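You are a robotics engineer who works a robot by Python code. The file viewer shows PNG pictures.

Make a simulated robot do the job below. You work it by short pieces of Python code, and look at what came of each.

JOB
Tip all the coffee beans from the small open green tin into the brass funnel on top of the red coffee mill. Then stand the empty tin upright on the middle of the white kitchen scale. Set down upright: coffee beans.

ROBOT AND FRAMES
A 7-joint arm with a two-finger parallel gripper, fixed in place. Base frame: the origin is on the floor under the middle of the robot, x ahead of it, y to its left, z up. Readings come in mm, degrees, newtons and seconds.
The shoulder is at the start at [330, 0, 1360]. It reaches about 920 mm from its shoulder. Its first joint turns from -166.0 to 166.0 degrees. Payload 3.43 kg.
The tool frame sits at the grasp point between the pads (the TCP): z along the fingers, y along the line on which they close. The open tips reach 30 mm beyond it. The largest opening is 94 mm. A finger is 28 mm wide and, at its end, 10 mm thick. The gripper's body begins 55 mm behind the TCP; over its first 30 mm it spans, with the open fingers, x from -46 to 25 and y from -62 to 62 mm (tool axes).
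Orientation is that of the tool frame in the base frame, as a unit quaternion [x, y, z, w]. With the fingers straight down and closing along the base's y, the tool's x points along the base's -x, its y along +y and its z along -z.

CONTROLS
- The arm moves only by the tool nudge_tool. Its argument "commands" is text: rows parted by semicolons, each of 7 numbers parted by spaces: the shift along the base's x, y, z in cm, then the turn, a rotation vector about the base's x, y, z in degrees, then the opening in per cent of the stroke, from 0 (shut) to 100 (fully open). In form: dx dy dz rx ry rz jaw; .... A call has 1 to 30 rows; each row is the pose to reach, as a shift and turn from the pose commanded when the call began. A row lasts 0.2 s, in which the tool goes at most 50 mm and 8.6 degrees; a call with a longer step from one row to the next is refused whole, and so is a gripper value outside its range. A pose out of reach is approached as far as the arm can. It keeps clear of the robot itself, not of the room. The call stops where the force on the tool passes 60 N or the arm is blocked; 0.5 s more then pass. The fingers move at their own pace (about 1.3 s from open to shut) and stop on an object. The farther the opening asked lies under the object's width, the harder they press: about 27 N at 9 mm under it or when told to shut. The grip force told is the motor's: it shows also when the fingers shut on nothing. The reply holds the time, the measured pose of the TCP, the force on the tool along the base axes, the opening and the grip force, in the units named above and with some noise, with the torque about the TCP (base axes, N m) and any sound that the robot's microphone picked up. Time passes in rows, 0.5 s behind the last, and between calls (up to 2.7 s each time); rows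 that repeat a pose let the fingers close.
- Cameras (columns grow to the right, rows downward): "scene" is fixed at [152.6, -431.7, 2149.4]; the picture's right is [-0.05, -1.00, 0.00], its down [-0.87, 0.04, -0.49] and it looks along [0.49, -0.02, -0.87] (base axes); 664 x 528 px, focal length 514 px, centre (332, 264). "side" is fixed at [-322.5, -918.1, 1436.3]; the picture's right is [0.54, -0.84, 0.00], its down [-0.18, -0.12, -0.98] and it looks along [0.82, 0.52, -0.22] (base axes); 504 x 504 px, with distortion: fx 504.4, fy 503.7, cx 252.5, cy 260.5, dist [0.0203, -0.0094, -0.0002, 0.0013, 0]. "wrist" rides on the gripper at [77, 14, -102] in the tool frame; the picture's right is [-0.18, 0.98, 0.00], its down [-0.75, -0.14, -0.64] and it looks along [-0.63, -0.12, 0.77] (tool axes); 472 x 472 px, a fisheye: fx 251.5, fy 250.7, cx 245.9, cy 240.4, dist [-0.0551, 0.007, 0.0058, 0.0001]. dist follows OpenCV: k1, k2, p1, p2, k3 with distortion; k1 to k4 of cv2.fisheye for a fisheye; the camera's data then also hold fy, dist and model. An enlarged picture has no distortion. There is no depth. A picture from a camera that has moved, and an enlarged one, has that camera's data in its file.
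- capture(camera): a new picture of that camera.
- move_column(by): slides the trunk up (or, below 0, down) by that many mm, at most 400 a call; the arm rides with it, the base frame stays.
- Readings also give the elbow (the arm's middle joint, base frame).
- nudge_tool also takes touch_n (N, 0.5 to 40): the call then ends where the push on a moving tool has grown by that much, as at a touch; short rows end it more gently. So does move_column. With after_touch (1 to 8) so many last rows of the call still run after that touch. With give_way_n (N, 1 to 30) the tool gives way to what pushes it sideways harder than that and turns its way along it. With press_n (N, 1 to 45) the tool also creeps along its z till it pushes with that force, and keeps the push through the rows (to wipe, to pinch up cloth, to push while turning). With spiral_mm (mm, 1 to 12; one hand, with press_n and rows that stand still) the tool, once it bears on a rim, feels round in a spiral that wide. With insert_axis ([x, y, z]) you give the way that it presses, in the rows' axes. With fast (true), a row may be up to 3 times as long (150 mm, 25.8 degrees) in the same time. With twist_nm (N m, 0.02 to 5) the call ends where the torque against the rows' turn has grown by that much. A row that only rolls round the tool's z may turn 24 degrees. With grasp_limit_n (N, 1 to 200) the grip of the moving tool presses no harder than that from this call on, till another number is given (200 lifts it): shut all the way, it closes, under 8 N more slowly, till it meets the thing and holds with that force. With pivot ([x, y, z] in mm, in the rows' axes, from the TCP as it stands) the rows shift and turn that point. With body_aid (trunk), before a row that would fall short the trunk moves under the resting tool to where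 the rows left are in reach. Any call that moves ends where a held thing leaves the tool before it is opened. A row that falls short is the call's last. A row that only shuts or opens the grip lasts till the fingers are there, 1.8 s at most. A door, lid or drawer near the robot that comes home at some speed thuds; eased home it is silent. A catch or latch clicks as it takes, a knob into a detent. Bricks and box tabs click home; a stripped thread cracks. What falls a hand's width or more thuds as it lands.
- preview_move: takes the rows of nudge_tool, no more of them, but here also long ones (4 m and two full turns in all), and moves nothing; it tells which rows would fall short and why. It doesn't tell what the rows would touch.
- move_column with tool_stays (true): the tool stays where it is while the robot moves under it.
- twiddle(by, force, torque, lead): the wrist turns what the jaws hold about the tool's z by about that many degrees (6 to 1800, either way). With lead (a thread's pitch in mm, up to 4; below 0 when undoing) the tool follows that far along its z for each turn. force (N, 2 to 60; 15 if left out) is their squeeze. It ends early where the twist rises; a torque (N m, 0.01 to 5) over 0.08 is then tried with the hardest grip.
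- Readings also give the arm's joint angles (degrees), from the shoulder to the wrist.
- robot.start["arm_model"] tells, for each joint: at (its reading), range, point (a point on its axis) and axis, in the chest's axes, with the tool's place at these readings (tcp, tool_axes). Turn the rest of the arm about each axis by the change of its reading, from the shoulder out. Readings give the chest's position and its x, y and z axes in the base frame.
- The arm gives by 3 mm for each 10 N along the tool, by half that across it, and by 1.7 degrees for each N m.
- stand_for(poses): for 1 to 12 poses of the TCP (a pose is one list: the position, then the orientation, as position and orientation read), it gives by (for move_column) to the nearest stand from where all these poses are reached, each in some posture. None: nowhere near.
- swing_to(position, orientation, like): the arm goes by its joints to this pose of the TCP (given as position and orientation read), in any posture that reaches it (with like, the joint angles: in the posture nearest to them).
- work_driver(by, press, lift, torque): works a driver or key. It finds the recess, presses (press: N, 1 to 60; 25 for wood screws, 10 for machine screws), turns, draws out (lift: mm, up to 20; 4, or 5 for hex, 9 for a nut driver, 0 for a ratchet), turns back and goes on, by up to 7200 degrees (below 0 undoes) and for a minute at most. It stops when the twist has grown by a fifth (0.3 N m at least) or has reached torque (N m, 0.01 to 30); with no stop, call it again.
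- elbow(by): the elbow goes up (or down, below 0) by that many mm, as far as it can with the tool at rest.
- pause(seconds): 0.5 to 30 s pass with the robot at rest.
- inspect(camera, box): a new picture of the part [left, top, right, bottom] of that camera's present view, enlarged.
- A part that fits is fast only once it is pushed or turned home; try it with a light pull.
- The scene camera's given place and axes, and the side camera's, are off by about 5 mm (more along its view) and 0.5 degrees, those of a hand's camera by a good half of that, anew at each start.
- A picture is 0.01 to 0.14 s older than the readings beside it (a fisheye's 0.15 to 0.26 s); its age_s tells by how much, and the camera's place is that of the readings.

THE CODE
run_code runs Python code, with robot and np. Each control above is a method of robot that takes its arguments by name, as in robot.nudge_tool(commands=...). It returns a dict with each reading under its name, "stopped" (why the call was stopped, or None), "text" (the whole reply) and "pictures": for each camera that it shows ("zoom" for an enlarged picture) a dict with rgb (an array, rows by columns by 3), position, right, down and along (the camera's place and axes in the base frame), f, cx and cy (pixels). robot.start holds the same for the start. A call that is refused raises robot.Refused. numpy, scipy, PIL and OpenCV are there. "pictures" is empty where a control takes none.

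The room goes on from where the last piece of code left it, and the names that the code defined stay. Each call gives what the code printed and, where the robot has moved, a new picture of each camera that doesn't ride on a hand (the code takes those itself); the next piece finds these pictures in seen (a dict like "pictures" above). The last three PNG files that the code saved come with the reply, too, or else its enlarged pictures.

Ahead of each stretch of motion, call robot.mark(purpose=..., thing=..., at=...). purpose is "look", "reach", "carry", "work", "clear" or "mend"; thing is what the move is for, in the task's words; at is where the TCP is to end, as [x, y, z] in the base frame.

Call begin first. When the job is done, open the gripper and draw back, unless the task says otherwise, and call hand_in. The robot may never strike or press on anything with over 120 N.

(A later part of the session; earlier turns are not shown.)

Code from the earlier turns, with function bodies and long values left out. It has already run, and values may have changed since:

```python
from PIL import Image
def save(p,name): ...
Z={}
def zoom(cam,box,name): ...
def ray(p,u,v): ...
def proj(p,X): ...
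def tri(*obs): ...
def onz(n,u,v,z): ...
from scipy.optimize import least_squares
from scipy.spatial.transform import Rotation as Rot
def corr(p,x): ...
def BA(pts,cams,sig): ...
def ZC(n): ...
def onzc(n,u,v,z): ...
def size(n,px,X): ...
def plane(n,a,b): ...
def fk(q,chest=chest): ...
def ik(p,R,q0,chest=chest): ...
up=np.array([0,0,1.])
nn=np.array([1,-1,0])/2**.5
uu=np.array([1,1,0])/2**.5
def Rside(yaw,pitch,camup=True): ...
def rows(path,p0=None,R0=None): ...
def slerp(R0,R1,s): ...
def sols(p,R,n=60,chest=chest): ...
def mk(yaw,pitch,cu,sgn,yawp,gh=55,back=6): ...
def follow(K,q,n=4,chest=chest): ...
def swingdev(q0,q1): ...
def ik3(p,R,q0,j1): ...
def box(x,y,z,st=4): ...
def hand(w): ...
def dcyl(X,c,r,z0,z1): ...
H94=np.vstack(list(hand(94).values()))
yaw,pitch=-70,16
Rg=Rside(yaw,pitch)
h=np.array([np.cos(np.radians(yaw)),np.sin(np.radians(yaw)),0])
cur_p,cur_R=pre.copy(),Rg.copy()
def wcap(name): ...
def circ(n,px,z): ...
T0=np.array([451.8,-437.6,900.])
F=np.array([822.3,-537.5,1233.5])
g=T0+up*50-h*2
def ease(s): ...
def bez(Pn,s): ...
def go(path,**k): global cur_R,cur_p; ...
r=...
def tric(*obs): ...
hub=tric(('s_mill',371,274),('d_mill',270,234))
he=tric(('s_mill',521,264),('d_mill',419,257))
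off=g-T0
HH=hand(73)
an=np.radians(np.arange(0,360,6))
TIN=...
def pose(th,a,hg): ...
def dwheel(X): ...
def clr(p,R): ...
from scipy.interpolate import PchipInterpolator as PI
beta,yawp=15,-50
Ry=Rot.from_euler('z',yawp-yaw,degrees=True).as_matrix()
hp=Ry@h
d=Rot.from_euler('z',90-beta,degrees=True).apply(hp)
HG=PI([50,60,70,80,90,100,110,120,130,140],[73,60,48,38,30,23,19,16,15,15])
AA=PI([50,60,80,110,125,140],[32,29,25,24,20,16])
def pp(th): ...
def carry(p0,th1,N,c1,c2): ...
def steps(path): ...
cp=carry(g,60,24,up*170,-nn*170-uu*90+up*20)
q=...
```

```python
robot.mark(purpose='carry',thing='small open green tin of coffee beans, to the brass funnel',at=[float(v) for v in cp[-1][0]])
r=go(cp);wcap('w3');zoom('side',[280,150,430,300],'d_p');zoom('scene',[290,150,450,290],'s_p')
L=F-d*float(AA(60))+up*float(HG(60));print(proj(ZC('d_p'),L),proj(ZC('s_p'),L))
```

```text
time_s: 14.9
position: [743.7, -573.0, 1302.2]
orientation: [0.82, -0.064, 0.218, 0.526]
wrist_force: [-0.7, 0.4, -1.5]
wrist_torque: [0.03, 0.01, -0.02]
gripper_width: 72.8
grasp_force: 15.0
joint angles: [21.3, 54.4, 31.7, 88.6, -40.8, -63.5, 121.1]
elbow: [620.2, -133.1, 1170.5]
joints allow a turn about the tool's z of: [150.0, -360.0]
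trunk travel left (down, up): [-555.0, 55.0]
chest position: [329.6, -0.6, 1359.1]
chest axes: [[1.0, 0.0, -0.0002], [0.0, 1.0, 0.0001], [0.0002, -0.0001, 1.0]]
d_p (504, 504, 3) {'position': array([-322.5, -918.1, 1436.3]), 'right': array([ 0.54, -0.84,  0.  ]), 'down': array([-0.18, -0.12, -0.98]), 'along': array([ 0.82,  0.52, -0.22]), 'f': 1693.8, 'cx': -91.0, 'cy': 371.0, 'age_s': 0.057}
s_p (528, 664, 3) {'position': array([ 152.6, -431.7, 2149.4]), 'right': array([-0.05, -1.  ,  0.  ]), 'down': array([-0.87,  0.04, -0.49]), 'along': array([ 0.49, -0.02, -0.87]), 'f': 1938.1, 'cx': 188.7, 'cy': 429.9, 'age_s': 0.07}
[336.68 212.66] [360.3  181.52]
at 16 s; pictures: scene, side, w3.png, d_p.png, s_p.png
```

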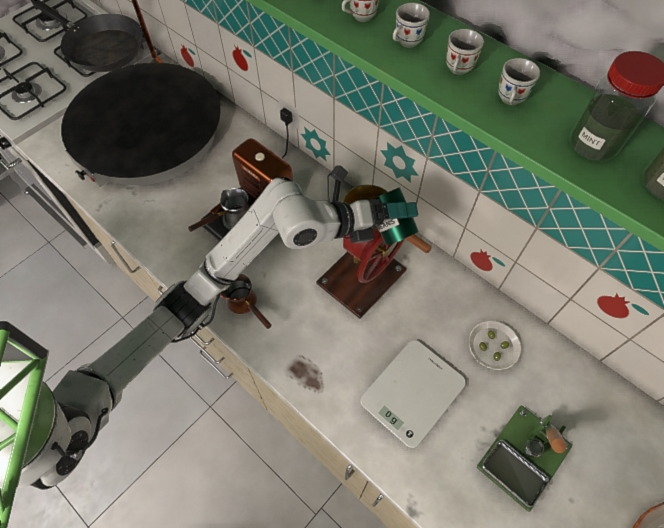

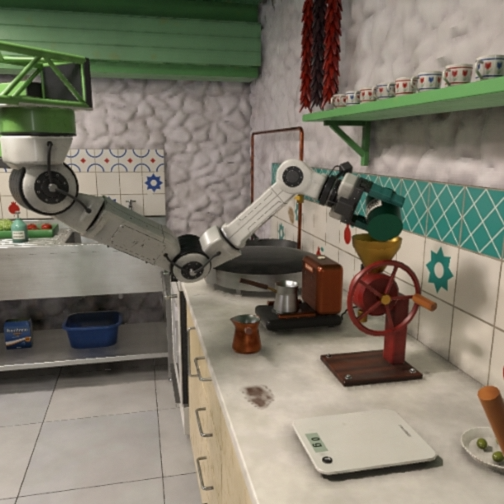

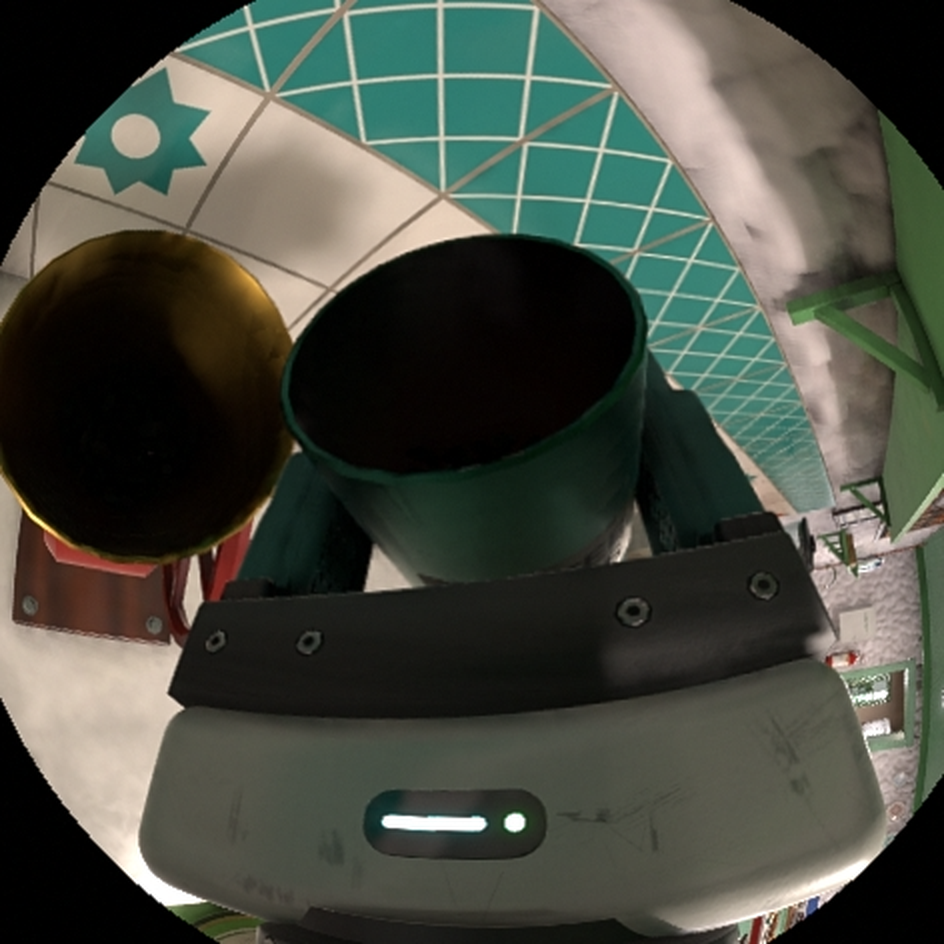

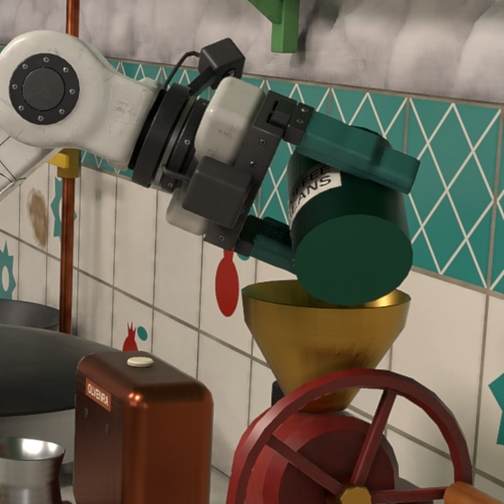

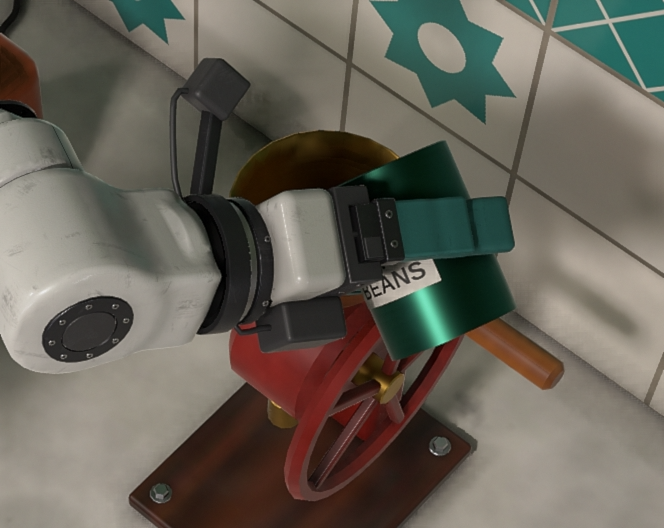

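```python
import cv2
def fray(p,px,sc=2):
    K=np.array([[p['f'],0,p['cx']],[0,p['fy'],p['cy']],[0,0,1.]])
    u=cv2.fisheye.undistortPoints(np.array(px,float).reshape(-1,1,2)/sc,K,np.array(p['dist'],float)).reshape(-1,2)
    return p['along']+u[:,:1]*p['right']+u[:,1:]*p['down']
w=Z['w3'];D=fray(w,[(150,229),(80,244),(28,283),(0,330),(0,472),(45,530),(130,563),(195,553),(255,515),(288,465),(285,325),(250,270),(200,238)])
for z in(1230,1233.5,1237):
    X=(w['position']+D*((z-w['position'][2])/D[:,2:]))[:,:2]
    s=least_squares(lambda c:np.linalg.norm(X-c[:2],axis=1)-c[2],np.r_[X.mean(0),50]);print(z,s.x,np.abs(s.fun).max())
print(F)
```

```text
1230 [ 821.82 -535.49   58.79] 0.812119254290252
1233.5 [ 820.86 -534.17   57.44] 0.7934804516305718
1237 [ 819.91 -532.85   56.09] 0.7748416487539913
[ 822.3 -537.5 1233.5]
at 16 s; pictures: none, as the robot has not moved
```

```python
F=np.array([821.6,-535.8,1233.])
ths=[62,65.5,69.5,73.5,77,80,82.5,84.5]+list(np.arange(86,104.1,1.5))
path=[(*pp(t),0) for t in ths];print(len(path),steps(path),min(min(clr(p,R).values()) for p,R,_ in path))
robot.mark(purpose='work',thing='tip the coffee beans from the tin into the brass funnel',at=[float(v) for v in pp(132)[0]])
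r=go(path)
def bright(p,name,gm=0.5,sz=None):
    im=Image.fromarray((255*(p['rgb']/255.)**gm).astype('uint8'))
    if sz:im=im.resize((sz,sz),Image.LANCZOS)
    im.save(name+'.png')
bright(wcap('w4'),'w4',sz=944);zoom('side',[280,150,430,300],'d_p')
```

```text
21 (np.float64(2.3010026815439377), np.float64(4.000000000000003)) 12.9
time_s: 20.0
position: [766.6, -558.6, 1300.3]
orientation: [0.751, 0.156, -0.07, 0.638]
wrist_force: [1.1, 0.4, -1.2]
wrist_torque: [0.01, 0.0, -0.01]
gripper_width: 72.8
grasp_force: 15.6
joint angles: [25.0, 48.3, 19.2, 79.6, -61.6, -56.6, 107.4]
elbow: [596.7, -139.7, 1137.8]
joints allow a turn about the tool's z of: [70.0, -360.0]
trunk travel left (down, up): [-555.0, 55.0]
chest position: [329.6, -0.6, 1359.1]
chest axes: [[1.0, 0.0, -0.0002], [0.0, 1.0, 0.0001], [0.0002, -0.0001, 1.0]]
d_p (504, 504, 3) {'position': array([-322.5, -918.1, 1436.3]), 'right': array([ 0.54, -0.84,  0.  ]), 'down': array([-0.18, -0.12, -0.98]), 'along': array([ 0.82,  0.52, -0.22]), 'f': 1693.8, 'cx': -91.0, 'cy': 371.0, 'age_s': 0.048}
at 21 s; pictures: scene, side, w4.png, d_p.png
```

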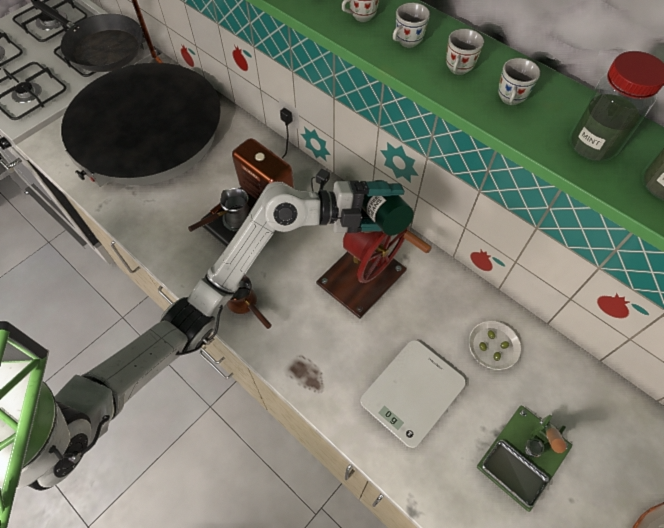

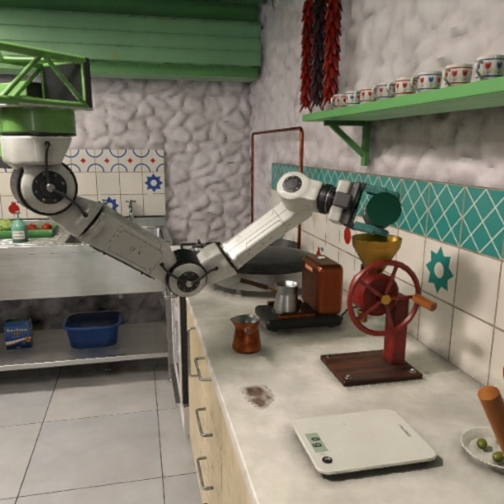

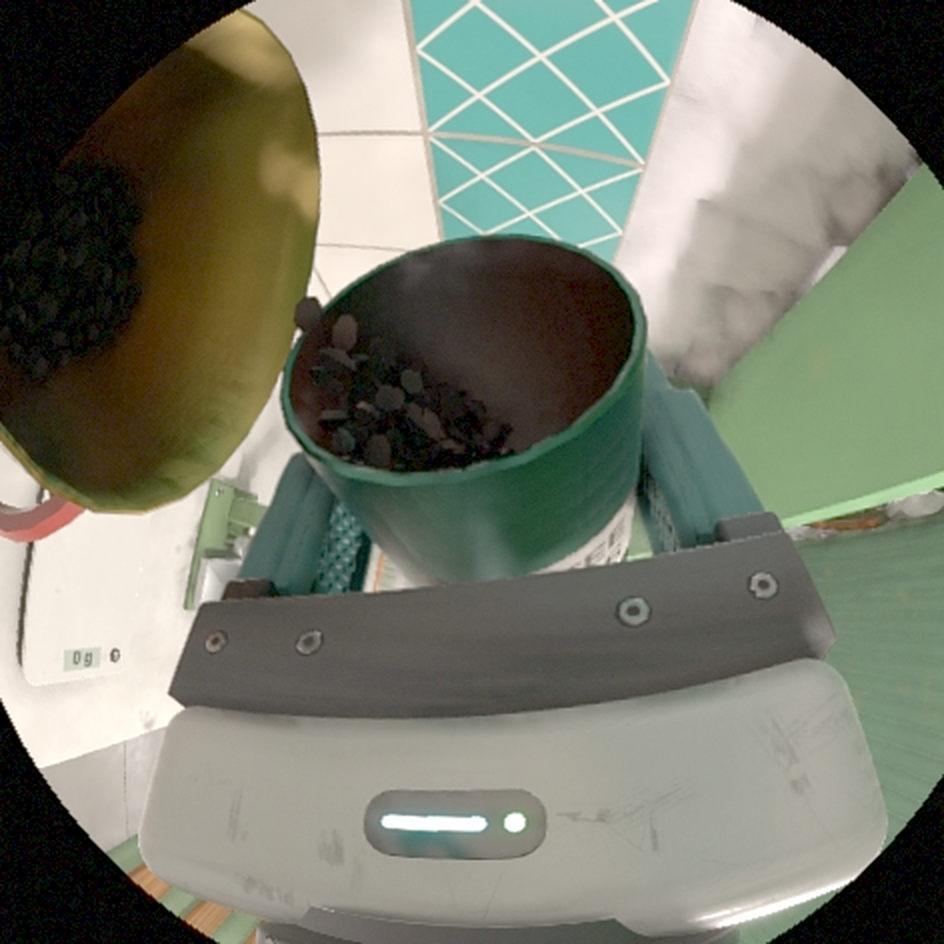

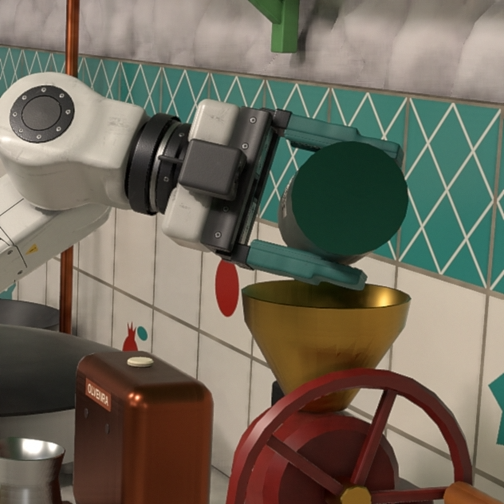

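```python
ths=list(104+0.85*np.arange(1,21))+[122.2,123.7,125.5,127.7,130,132.3,134.3,135.5,136]
path=[(*pp(t),0) for t in ths];print(len(path),steps(path),clr(*pp(136)))
robot.mark(purpose='work',thing='tip the coffee beans from the tin into the brass funnel',at=[float(v) for v in pp(136)[0]])
r=go(path)
bright(wcap('w5'),'w5',sz=944);zoom('side',[280,150,430,300],'d_p');bright(zoom('wrist',[125,90,340,270],'x_in'),'x_in',0.45)
```

```text
29 (np.float64(2.9324780143159854), np.float64(2.3000000000000167)) {'fing': 24.3, 'body': 13.6, 'cam': 23.3, 'tin': 13.8}
time_s: 27.7
position: [801.0, -543.3, 1306.0]
orientation: [0.63, 0.302, -0.274, 0.661]
wrist_force: [0.3, 0.4, -0.8]
wrist_torque: [0.01, 0.04, 0.0]
gripper_width: 72.8
grasp_force: 15.3
joint angles: [28.5, 46.1, 10.3, 72.0, -76.9, -52.2, 97.8]
elbow: [584.0, -146.2, 1127.6]
joints allow a turn about the tool's z of: [70.0, -270.0]
trunk travel left (down, up): [-555.0, 55.0]
chest position: [329.6, -0.6, 1359.1]
chest axes: [[1.0, 0.0, -0.0002], [0.0, 1.0, 0.0001], [0.0002, -0.0001, 1.0]]
d_p (504, 504, 3) {'position': array([-322.5, -918.1, 1436.3]), 'right': array([ 0.54, -0.84,  0.  ]), 'down': array([-0.18, -0.12, -0.98]), 'along': array([ 0.82,  0.52, -0.22]), 'f': 1693.8, 'cx': -91.0, 'cy': 371.0, 'age_s': 0.059}
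x_in (472, 472, 3) {'position': array([ 858. , -439.6, 1256. ]), 'right': array([0.61, 0.05, 0.79]), 'down': array([-0.64,  0.62,  0.45]), 'along': array([-0.47, -0.78,  0.41]), 'f': 427.2, 'cx': 271.0, 'cy': 377.0, 'age_s': 0.227}
at 28 s; pictures: scene, side, w5.png, d_p.png, x_in.png
```

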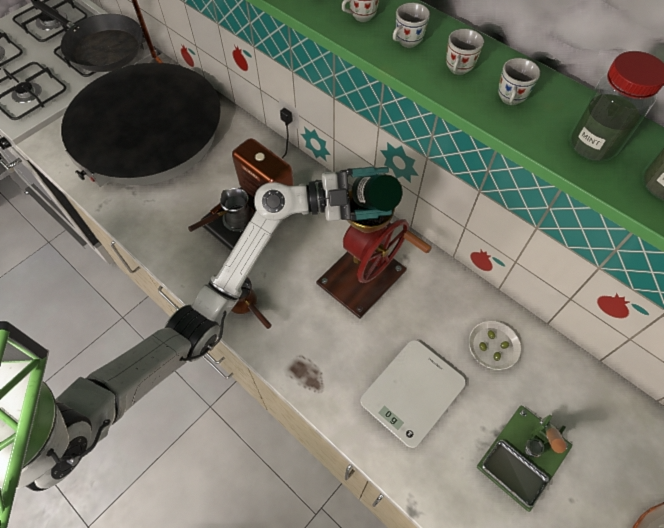

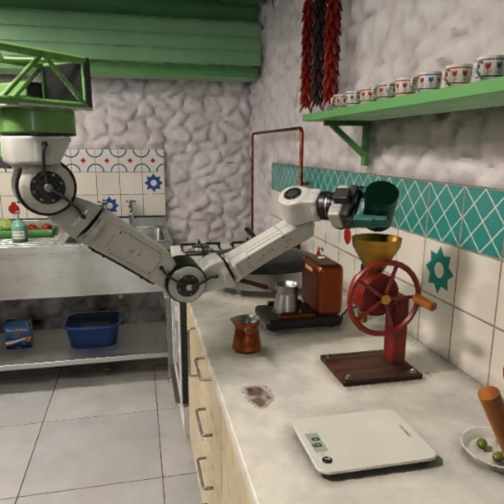

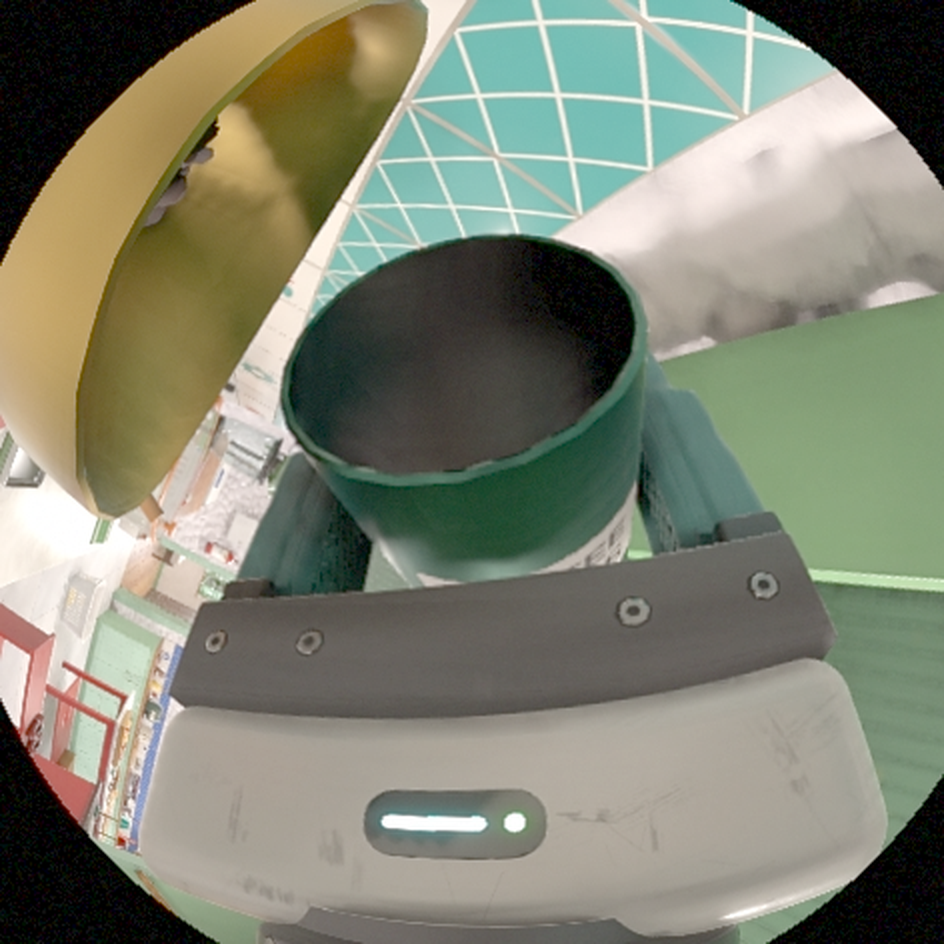

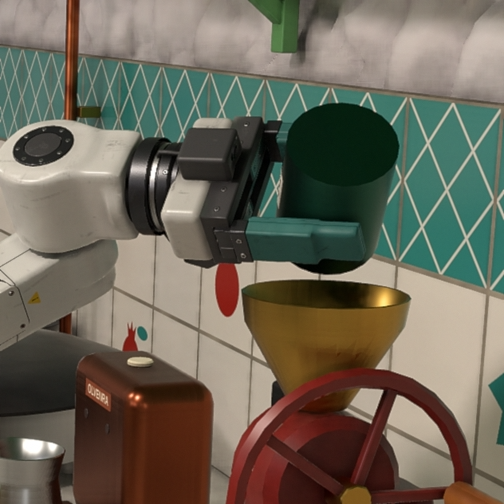

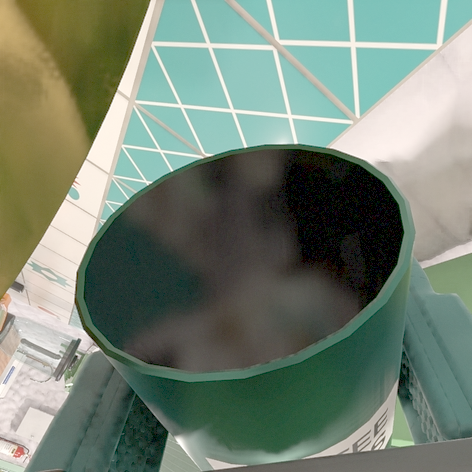

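```python
cc=np.array([onzc('s_scale',u,v,917.4) for u,v in[(328,32),(546,210),(323,490),(102,288)]]);SC=cc.mean(0);print(SC)
place=SC+off
p0=cur_p.copy();p1=place+up*12
N=30
v=np.r_[1.5,3.5,5.5,7,[7.6]*13,7,6,4.5,3,1.5,.5];tt=136*(1-np.cumsum(v)/v.sum());tt=np.r_[tt,np.zeros(N-len(tt))]
bp=[]
for i,s in enumerate(np.linspace(0,1,N+1)[1:]):
    p=bez([p0,p0-d*150-nn*110+up*45,p1+up*270,p1],ease(s))
    Rz=Rot.from_euler('z',(yawp-yaw)*(1-ease(np.clip((s-.25)/.6,0,1))),degrees=True).as_matrix()
    bp.append((p,Rot.from_rotvec(np.cross(up,d)*np.radians(tt[i])).as_matrix()@Rz@Rg,0))
print(steps(bp))
q=np.array(r['joint angles'])
for (p,R,_),t in zip(bp,tt):
    q,e=ik(p,R,q);print(p.round(0),round(t),min(clr(p,R).values()),q.round(0),round(e,1),fk(q)[2][3][0].round(0))
print(robot.preview_move(commands=rows(bp))['text'])
```

```text
[ 494.85 -637.18  917.4 ]
(np.float64(25.966051702698376), np.float64(7.630287832745274))
[ 799. -543. 1306.] 135 14.4 [ 28.  46.  11.  73. -76. -52.  98.] 0.0 [ 584. -145. 1129.]
[ 793. -543. 1307.] 131 16.1 [ 28.  46.  12.  74. -74. -53.  99.] 0.0 [ 585. -142. 1129.]
[ 783. -542. 1309.] 126 19.0 [ 27.  46.  13.  77. -71. -54.  99.] 0.0 [ 587. -139. 1128.]
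[ 770. -542. 1311.] 119 23.3 [ 26.  46.  15.  80. -67. -56. 100.] 0.0 [ 589. -135. 1129.]
[ 755. -542. 1313.] 111 28.6 [ 24.  46.  18.  84. -63. -58. 101.] 0.0 [ 591. -132. 1129.]
[ 738. -543. 1315.] 104 34.4 [ 24.  46.  20.  88. -58. -60. 101.] 0.0 [ 593. -130. 1130.]
[ 719. -544. 1316.] 97 40.6 [ 23.  47.  22.  92. -54. -62. 101.] 0.0 [ 594. -128. 1130.]
[ 699. -546. 1316.] 89 49.5 [ 23.  47.  25.  96. -49. -65. 102.] 0.0 [ 595. -128. 1131.]
[ 679. -549. 1314.] 82 61.2 [ 23.  47.  28. 100. -44. -67. 103.] 0.0 [ 595. -130. 1132.]
[ 658. -553. 1311.] 74 74.6 [ 23.  47.  30. 104. -40. -69. 104.] 0.0 [ 594. -132. 1132.]
[ 638. -557. 1305.] 67 89.0 [ 23.  48.  33. 107. -35. -70. 106.] 0.0 [ 593. -134. 1132.]
[ 619. -563. 1298.] 59 103.8 [ 23.  48.  37. 109. -30. -71. 108.] 0.0 [ 591. -137. 1131.]
[ 600. -570. 1288.] 52 118.7 [ 23.  47.  40. 111. -26. -71. 111.] 0.0 [ 588. -139. 1130.]
[ 583. -577. 1276.] 44 130.8 [ 24.  47.  44. 113. -21. -71. 114.] 0.0 [ 585. -141. 1128.]
[ 567. -584. 1261.] 37 138.7 [ 24.  47.  48. 113. -17. -71. 117.] 0.0 [ 583. -143. 1126.]
[ 553. -591. 1243.] 29 146.4 [ 24.  47.  52. 114. -13. -70. 120.] 0.0 [ 580. -144. 1124.]
[ 541. -599. 1224.] 22 152.4 [ 24.  47.  56. 113.  -9. -69. 124.] 0.0 [ 578. -144. 1122.]
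[ 530. -606. 1203.] 15 158.4 [ 24.  47.  60. 112.  -6. -67. 127.] 0.0 [ 576. -144. 1120.]
[ 521. -612. 1180.] 9 163.9 [ 24.  47.  64. 111.  -2. -65. 129.] 0.0 [ 574. -144. 1117.]
[ 513. -618. 1156.] 5 168.2 [ 24.  46.  67. 109.   0. -63. 131.] 0.0 [ 570. -143. 1113.]
[ 507. -623. 1131.] 2 170.1 [ 23.  45.  70. 107.   3. -60. 132.] 0.0 [ 566. -141. 1108.]
[ 503. -627. 1106.] 0 172.3 [ 23.  44.  72. 105.   5. -57. 132.] 0.0 [ 560. -138. 1101.]
[ 500. -630. 1082.] 0 174.3 [ 23.  43.  73. 103.   6. -54. 131.] 0.0 [ 554. -135. 1094.]
[ 497. -632. 1058.] 0 176.1 [ 23.  41.  74. 100.   8. -51. 131.] 0.0 [ 547. -132. 1087.]
[ 496. -634. 1037.] 0 178.5 [ 23.  40.  75.  98.  10. -48. 130.] 0.0 [ 540. -129. 1080.]
[ 495. -635. 1018.] 0 181.3 [ 23.  38.  75.  96.  13. -46. 128.] 0.0 [ 533. -127. 1074.]
[ 494. -635. 1002.] 0 183.8 [ 23.  37.  76.  94.  15. -44. 127.] 0.0 [ 527. -126. 1070.]
[ 494. -635.  990.] 0 185.4 [ 24.  36.  76.  92.  16. -42. 126.] 0.0 [ 523. -125. 1066.]
[ 494. -635.  982.] 0 186.5 [ 24.  36.  76.  91.  17. -41. 126.] 0.0 [ 520. -125. 1064.]
[ 494. -635.  979.] 0 186.9 [ 24.  36.  76.  91.  17. -41. 126.] 0.0 [ 519. -125. 1064.]
every row is in reach
at 28 s; pictures: scene, side
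```

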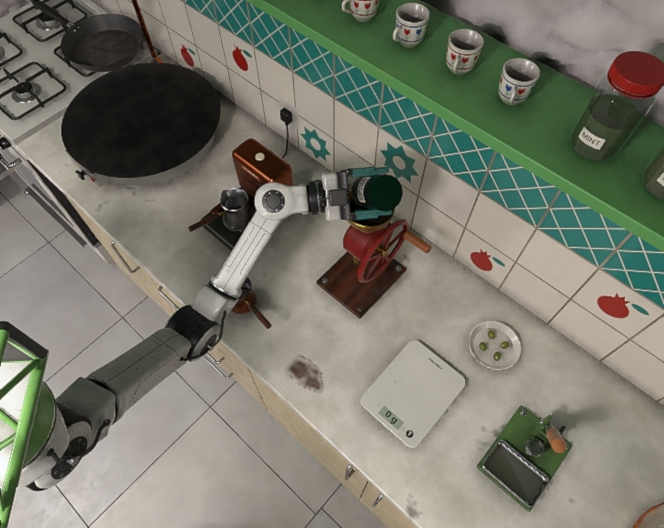

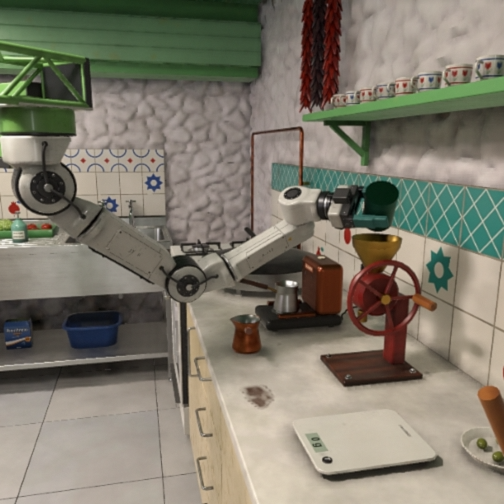

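```python
robot.mark(purpose='carry',thing='empty tin, to the middle of the white kitchen scale',at=[float(v) for v in place])
r=go(bp)
zoom('side',[250,335,450,504],'d_q');bright(zoom('scene',[355,330,475,450],'s_q'),'s_q',0.55);bright(zoom('scene',[300,175,450,325],'s_m2'),'s_m2',0.6)
```

```text
time_s: 33.9
position: [493.6, -634.8, 978.6]
orientation: [0.655, -0.456, 0.493, 0.345]
wrist_force: [0.9, 0.1, -1.7]
wrist_torque: [0.0, -0.03, 0.02]
gripper_width: 72.8
grasp_force: 15.5
joint angles: [24.0, 35.0, 74.9, 91.2, 17.6, -41.0, 126.2]
elbow: [516.0, -122.8, 1064.9]
joints allow a turn about the tool's z of: [130.0, -360.0]
trunk travel left (down, up): [-555.0, 55.0]
chest position: [329.5, -0.6, 1359.3]
chest axes: [[1.0, 0.0, -0.0001], [0.0, 1.0, 0.0001], [0.0001, -0.0001, 1.0]]
d_q (504, 504, 3) {'position': array([-322.5, -918.1, 1436.3]), 'right': array([ 0.54, -0.84,  0.  ]), 'down': array([-0.18, -0.12, -0.98]), 'along': array([ 0.82,  0.52, -0.22]), 'f': 1276.1, 'cx': 6.6, 'cy': -149.4, 'age_s': 0.061}
s_q (528, 664, 3) {'position': array([ 152.6, -431.7, 2149.4]), 'right': array([-0.05, -1.  ,  0.  ]), 'down': array([-0.87,  0.04, -0.49]), 'along': array([ 0.49, -0.02, -0.87]), 'f': 2261.1, 'cx': -33.2, 'cy': -290.4, 'age_s': 0.073}
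s_m2 (528, 664, 3) {'position': array([ 152.6, -431.7, 2149.4]), 'right': array([-0.05, -1.  ,  0.  ]), 'down': array([-0.87,  0.04, -0.49]), 'along': array([ 0.49, -0.02, -0.87]), 'f': 1808.9, 'cx': 180.6, 'cy': 313.3, 'age_s': 0.073}
at 34 s; pictures: scene, side, d_q.png, s_q.png, s_m2.png
```

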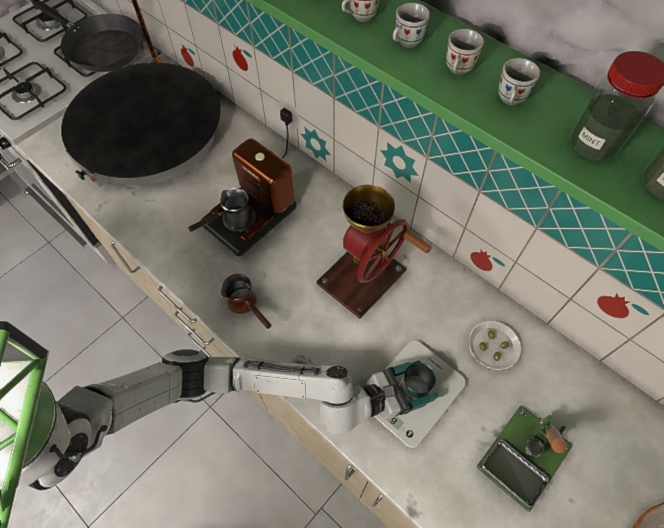

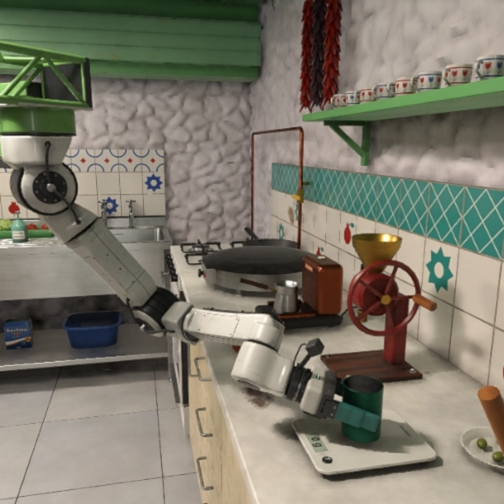

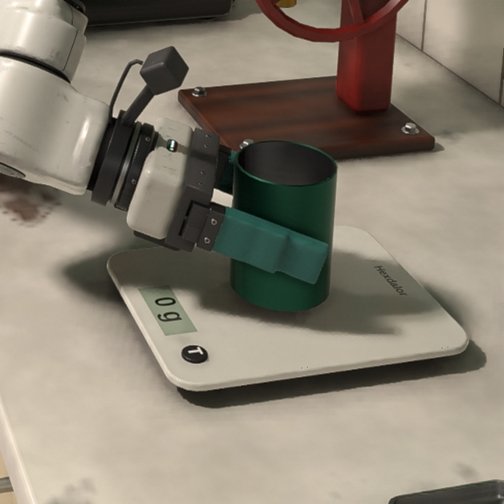

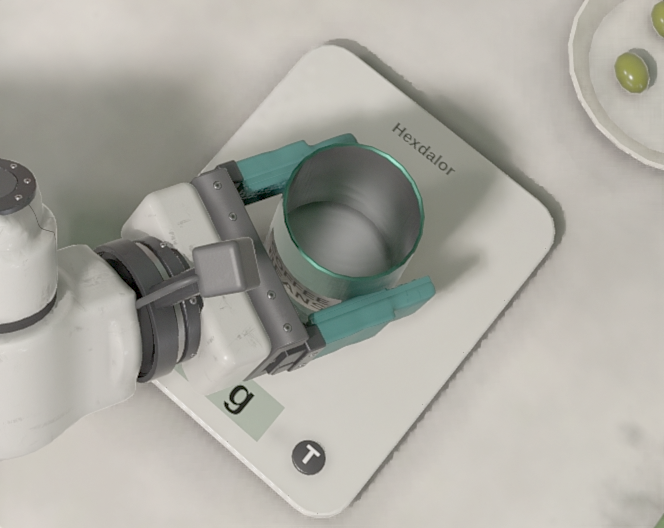

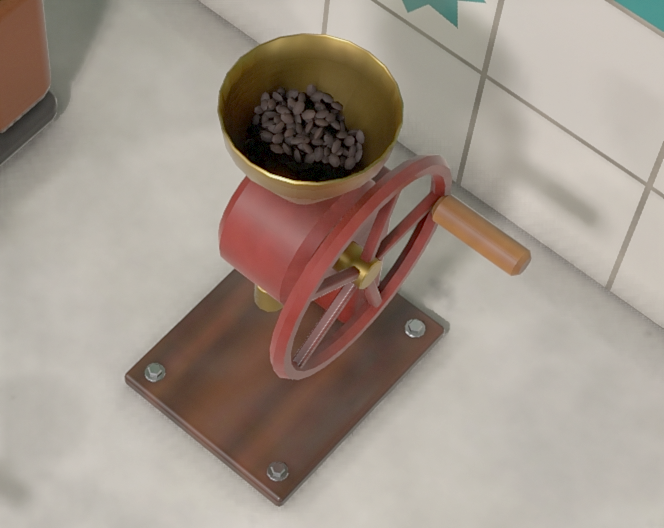

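```python
print(tric(('s_q',354,211),('d_q',286,163)),SC)
path=[(cur_p-up*z,Rg,0) for z in(3,6,8.5,10,11,12,12.8,13.5,14.2)]
r=go(path,touch_n=2.0)
zoom('side',[250,335,450,504],'d_q')
```

```text
[ 494.68 -637.53 1022.84] [ 494.85 -637.18  917.4 ]
time_s: 35.8
position: [494.7, -634.8, 968.3]
orientation: [0.655, -0.456, 0.493, 0.344]
wrist_force: [-0.6, -0.2, 1.4]
wrist_torque: [0.01, -0.03, 0.0]
gripper_width: 72.8
grasp_force: 15.4
joint angles: [24.4, 34.4, 74.8, 89.8, 19.0, -39.8, 125.3]
elbow: [512.1, -123.6, 1058.3]
joints allow a turn about the tool's z of: [130.0, -360.0]
trunk travel left (down, up): [-555.0, 55.0]
chest position: [329.4, -0.6, 1359.2]
chest axes: [[1.0, 0.0, -0.0001], [0.0, 1.0, 0.0], [0.0001, 0.0, 1.0]]
stopped in row 7: the force on the tool changed by as much as was asked; the commanded pose now lies on the row's line, as far along as the tool got
d_q (504, 504, 3) {'position': array([-322.5, -918.1, 1436.3]), 'right': array([ 0.54, -0.84,  0.  ]), 'down': array([-0.18, -0.12, -0.98]), 'along': array([ 0.82,  0.52, -0.22]), 'f': 1276.1, 'cx': 6.6, 'cy': -149.4, 'age_s': 0.043}
at 36 s; pictures: scene, side, d_q.png
```

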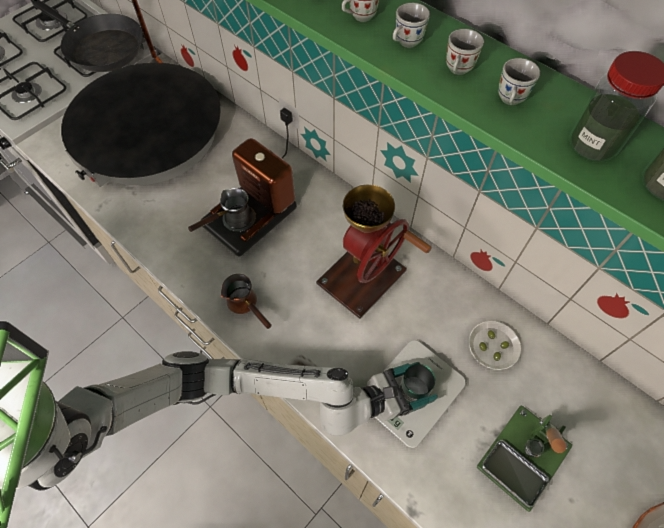

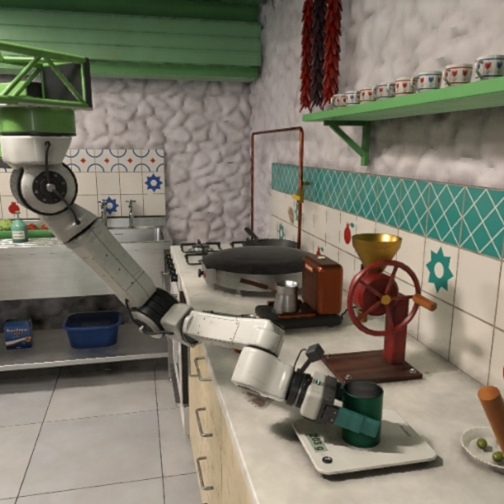

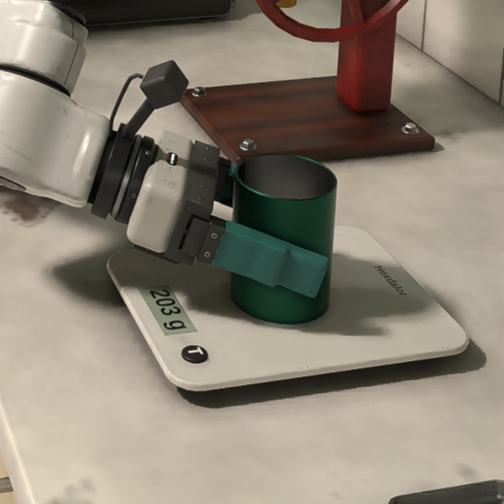

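```python
p0=cur_p.copy();R0=cur_R.copy();pe=p0-h*160+up*120
path=[(p0,R0,100)]+[(bez([p0,p0-R0[:,2]*110,pe],ease(s)),R0,100) for s in np.linspace(0,1,11)[1:]]
print(steps(path),min(dcyl(H94@R.T+p,SC,36.3,917,1013) for p,R,_ in path))
pv=robot.preview_move(commands=rows(path))['text'];print(pv)
if 'would fall short' not in pv:
    robot.mark(purpose='clear',thing='empty tin on the kitchen scale',at=[float(v) for v in pe])
    r=go(path)
    zoom('side',[280,290,494,504],'d_e');bright(zoom('scene',[355,330,475,450],'s_e'),'s_e',0.7);zoom('scene',[230,150,520,380],'s_e2')
```

```text
(np.float64(29.772026394448226), np.float64(0.0)) 9.995360120345303
every row is in reach
time_s: 38.9
position: [440.8, -484.8, 1088.1]
orientation: [0.655, -0.457, 0.493, 0.345]
wrist_force: [0.3, -0.3, -0.2]
wrist_torque: [-0.02, 0.0, -0.02]
gripper_width: 93.7
grasp_force: 0.0
joint angles: [-7.5, 30.7, 98.2, 132.2, 11.2, -63.2, 139.1]
elbow: [516.8, -13.4, 1038.7]
joints allow a turn about the tool's z of: [140.0, -340.0]
trunk travel left (down, up): [-555.0, 55.0]
chest position: [330.6, -0.1, 1360.3]
chest axes: [[1.0, 0.0, -0.0001], [0.0, 1.0, 0.0], [0.0001, 0.0, 1.0]]
d_e (504, 504, 3) {'position': array([-322.5, -918.1, 1436.3]), 'right': array([ 0.54, -0.84,  0.  ]), 'down': array([-0.18, -0.12, -0.98]), 'along': array([ 0.82,  0.52, -0.22]), 'f': 1191.0, 'cx': -63.7, 'cy': -69.5, 'age_s': 0.085}
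s_e (528, 664, 3) {'position': array([ 152.6, -431.7, 2149.4]), 'right': array([-0.05, -1.  ,  0.  ]), 'down': array([-0.87,  0.04, -0.49]), 'along': array([ 0.49, -0.02, -0.87]), 'f': 2261.1, 'cx': -33.2, 'cy': -290.4, 'age_s': 0.097}
s_e2 (528, 664, 3) {'position': array([ 152.6, -431.7, 2149.4]), 'right': array([-0.05, -1.  ,  0.  ]), 'down': array([-0.87,  0.04, -0.49]), 'along': array([ 0.49, -0.02, -0.87]), 'f': 1176.6, 'cx': 233.5, 'cy': 261.7, 'age_s': 0.097}
at 39 s; pictures: scene, side, d_e.png, s_e.png, s_e2.png
```

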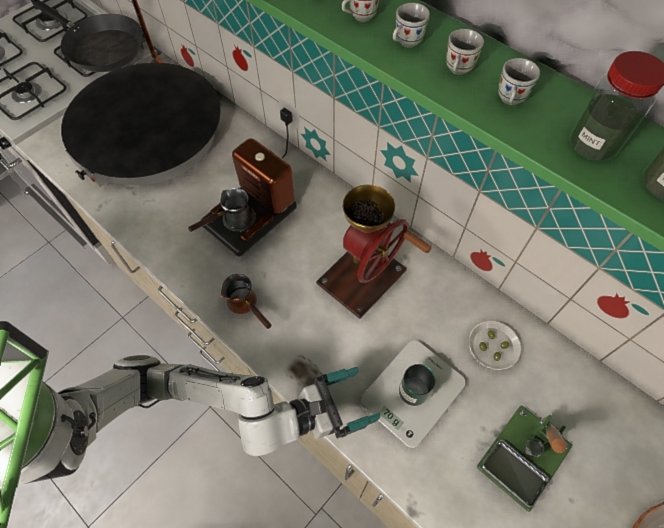

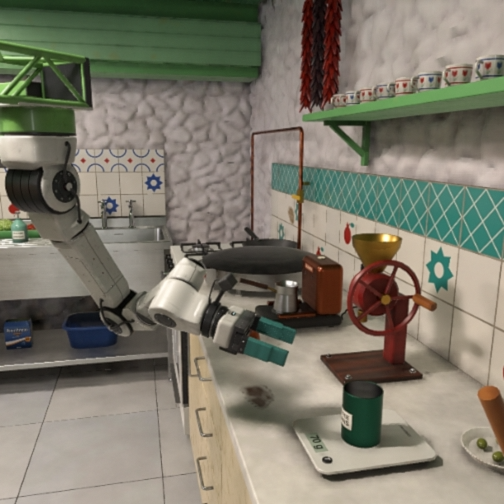

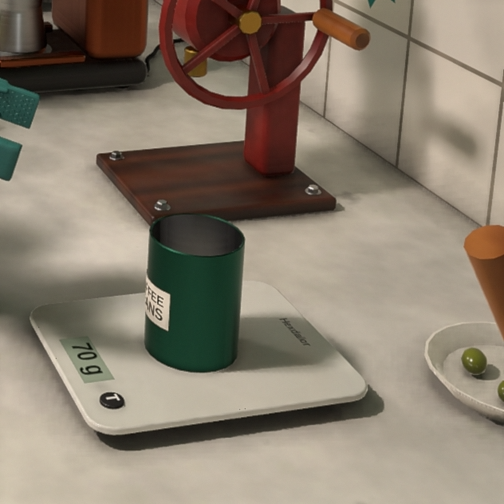

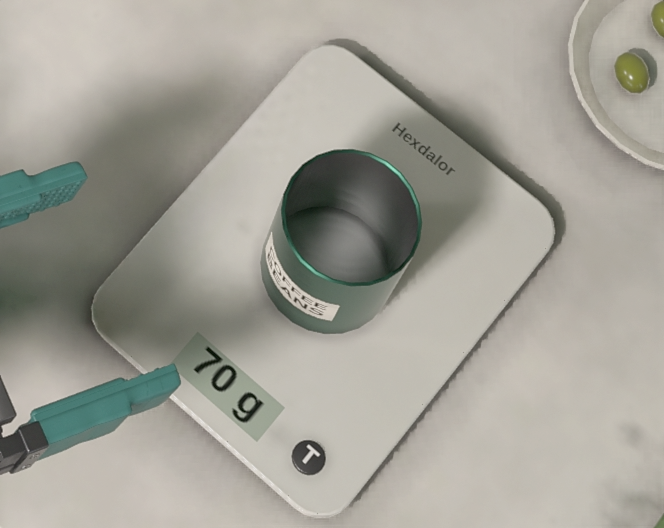

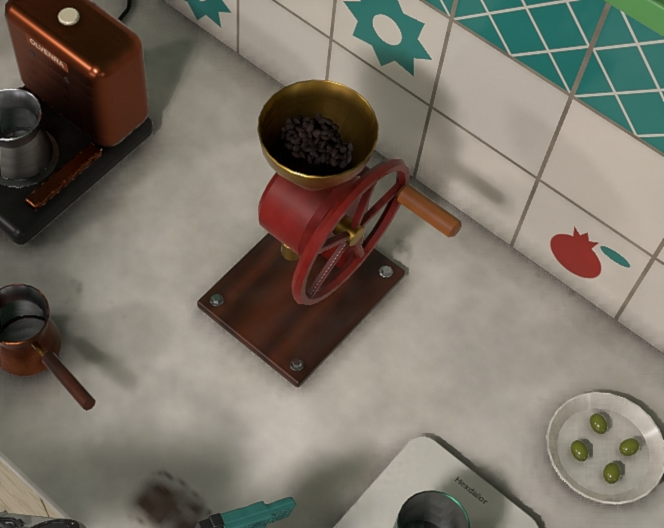

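```python
X=tric(('s_e',351,218),('d_e',196,235));print(X,np.linalg.norm((X-SC)[:2]))
wcap('w9');zoom('side',[290,310,450,410],'d_e3')
```

```text
[ 494.29 -637.44 1012.24] 0.6159495150621557
d_e3 (504, 504, 3) {'position': array([-322.5, -918.1, 1436.3]), 'right': array([ 0.54, -0.84,  0.  ]), 'down': array([-0.18, -0.12, -0.98]), 'along': array([ 0.82,  0.52, -0.22]), 'f': 1596.6, 'cx': -118.4, 'cy': -62.8, 'age_s': 0.085}
at 39 s; pictures: w9.png, d_e3.png
```

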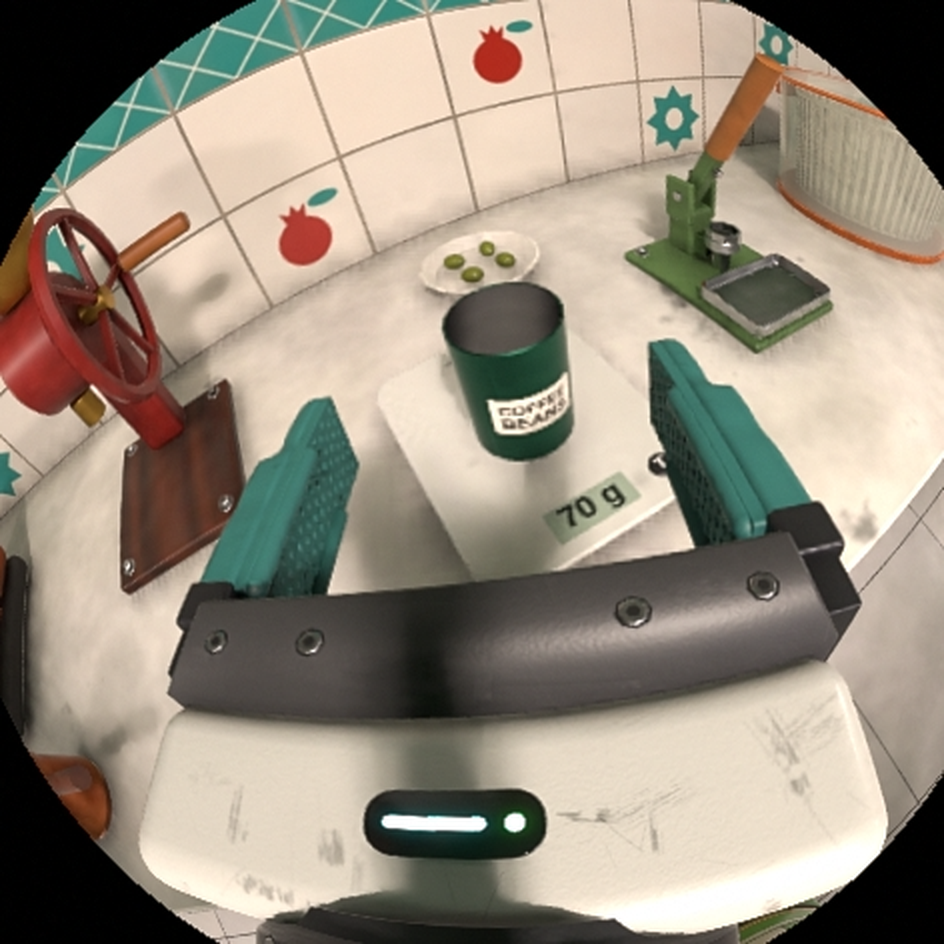

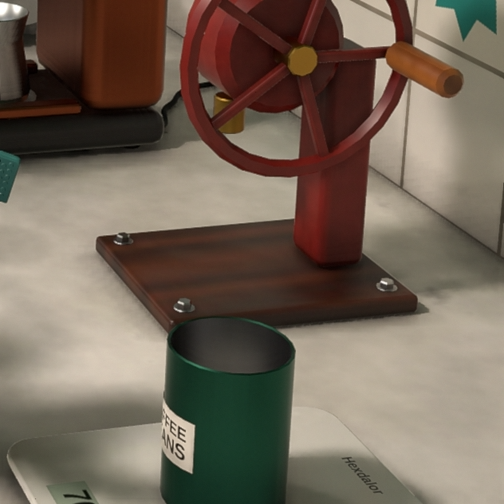

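```python
bright(zoom('scene',[366,230,446,310],'s_c'),'s_c',0.7);bright(zoom('side',[380,335,460,415],'d_c'),'d_c',0.7);zoom('wrist',[70,165,140,235],'x_c')
```

```text
s_c (528, 664, 3) {'position': array([ 152.6, -431.7, 2149.4]), 'right': array([-0.05, -1.  ,  0.  ]), 'down': array([-0.87,  0.04, -0.49]), 'along': array([ 0.49, -0.02, -0.87]), 'f': 3391.6, 'cx': -156.4, 'cy': 224.4, 'age_s': 0.097}
d_c (504, 504, 3) {'position': array([-322.5, -918.1, 1436.3]), 'right': array([ 0.54, -0.84,  0.  ]), 'down': array([-0.18, -0.12, -0.98]), 'along': array([ 0.82,  0.52, -0.22]), 'f': 3181.7, 'cx': -799.7, 'cy': -468.8, 'age_s': 0.085}
x_c (472, 472, 3) {'position': array([ 400.3, -417.9, 1191.2]), 'right': array([-0.94, -0.29, -0.18]), 'down': array([-0.15,  0.82, -0.55]), 'along': array([ 0.31, -0.49, -0.82]), 'f': 1015.8, 'cx': 932.2, 'cy': 448.1, 'age_s': 0.253}
at 39 s; pictures: s_c.png, d_c.png, x_c.png
```

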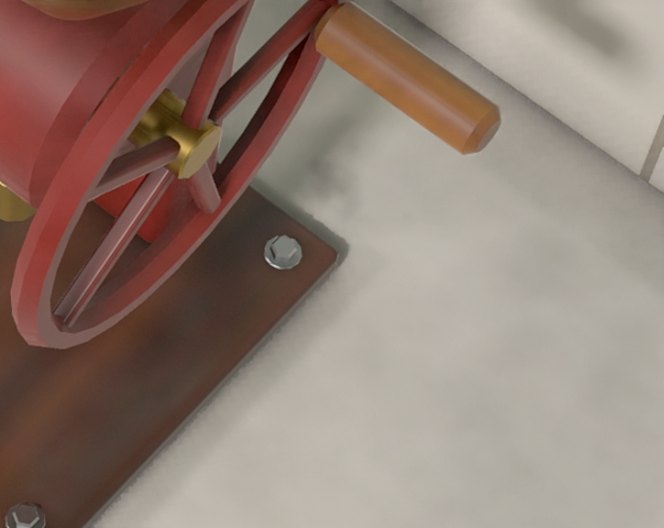

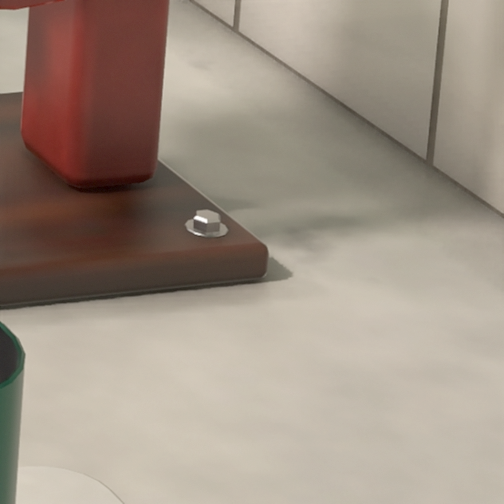

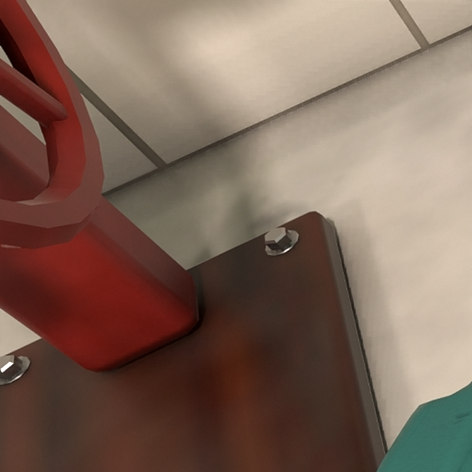

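Request:
hand_in()

```text
Handed in.
```

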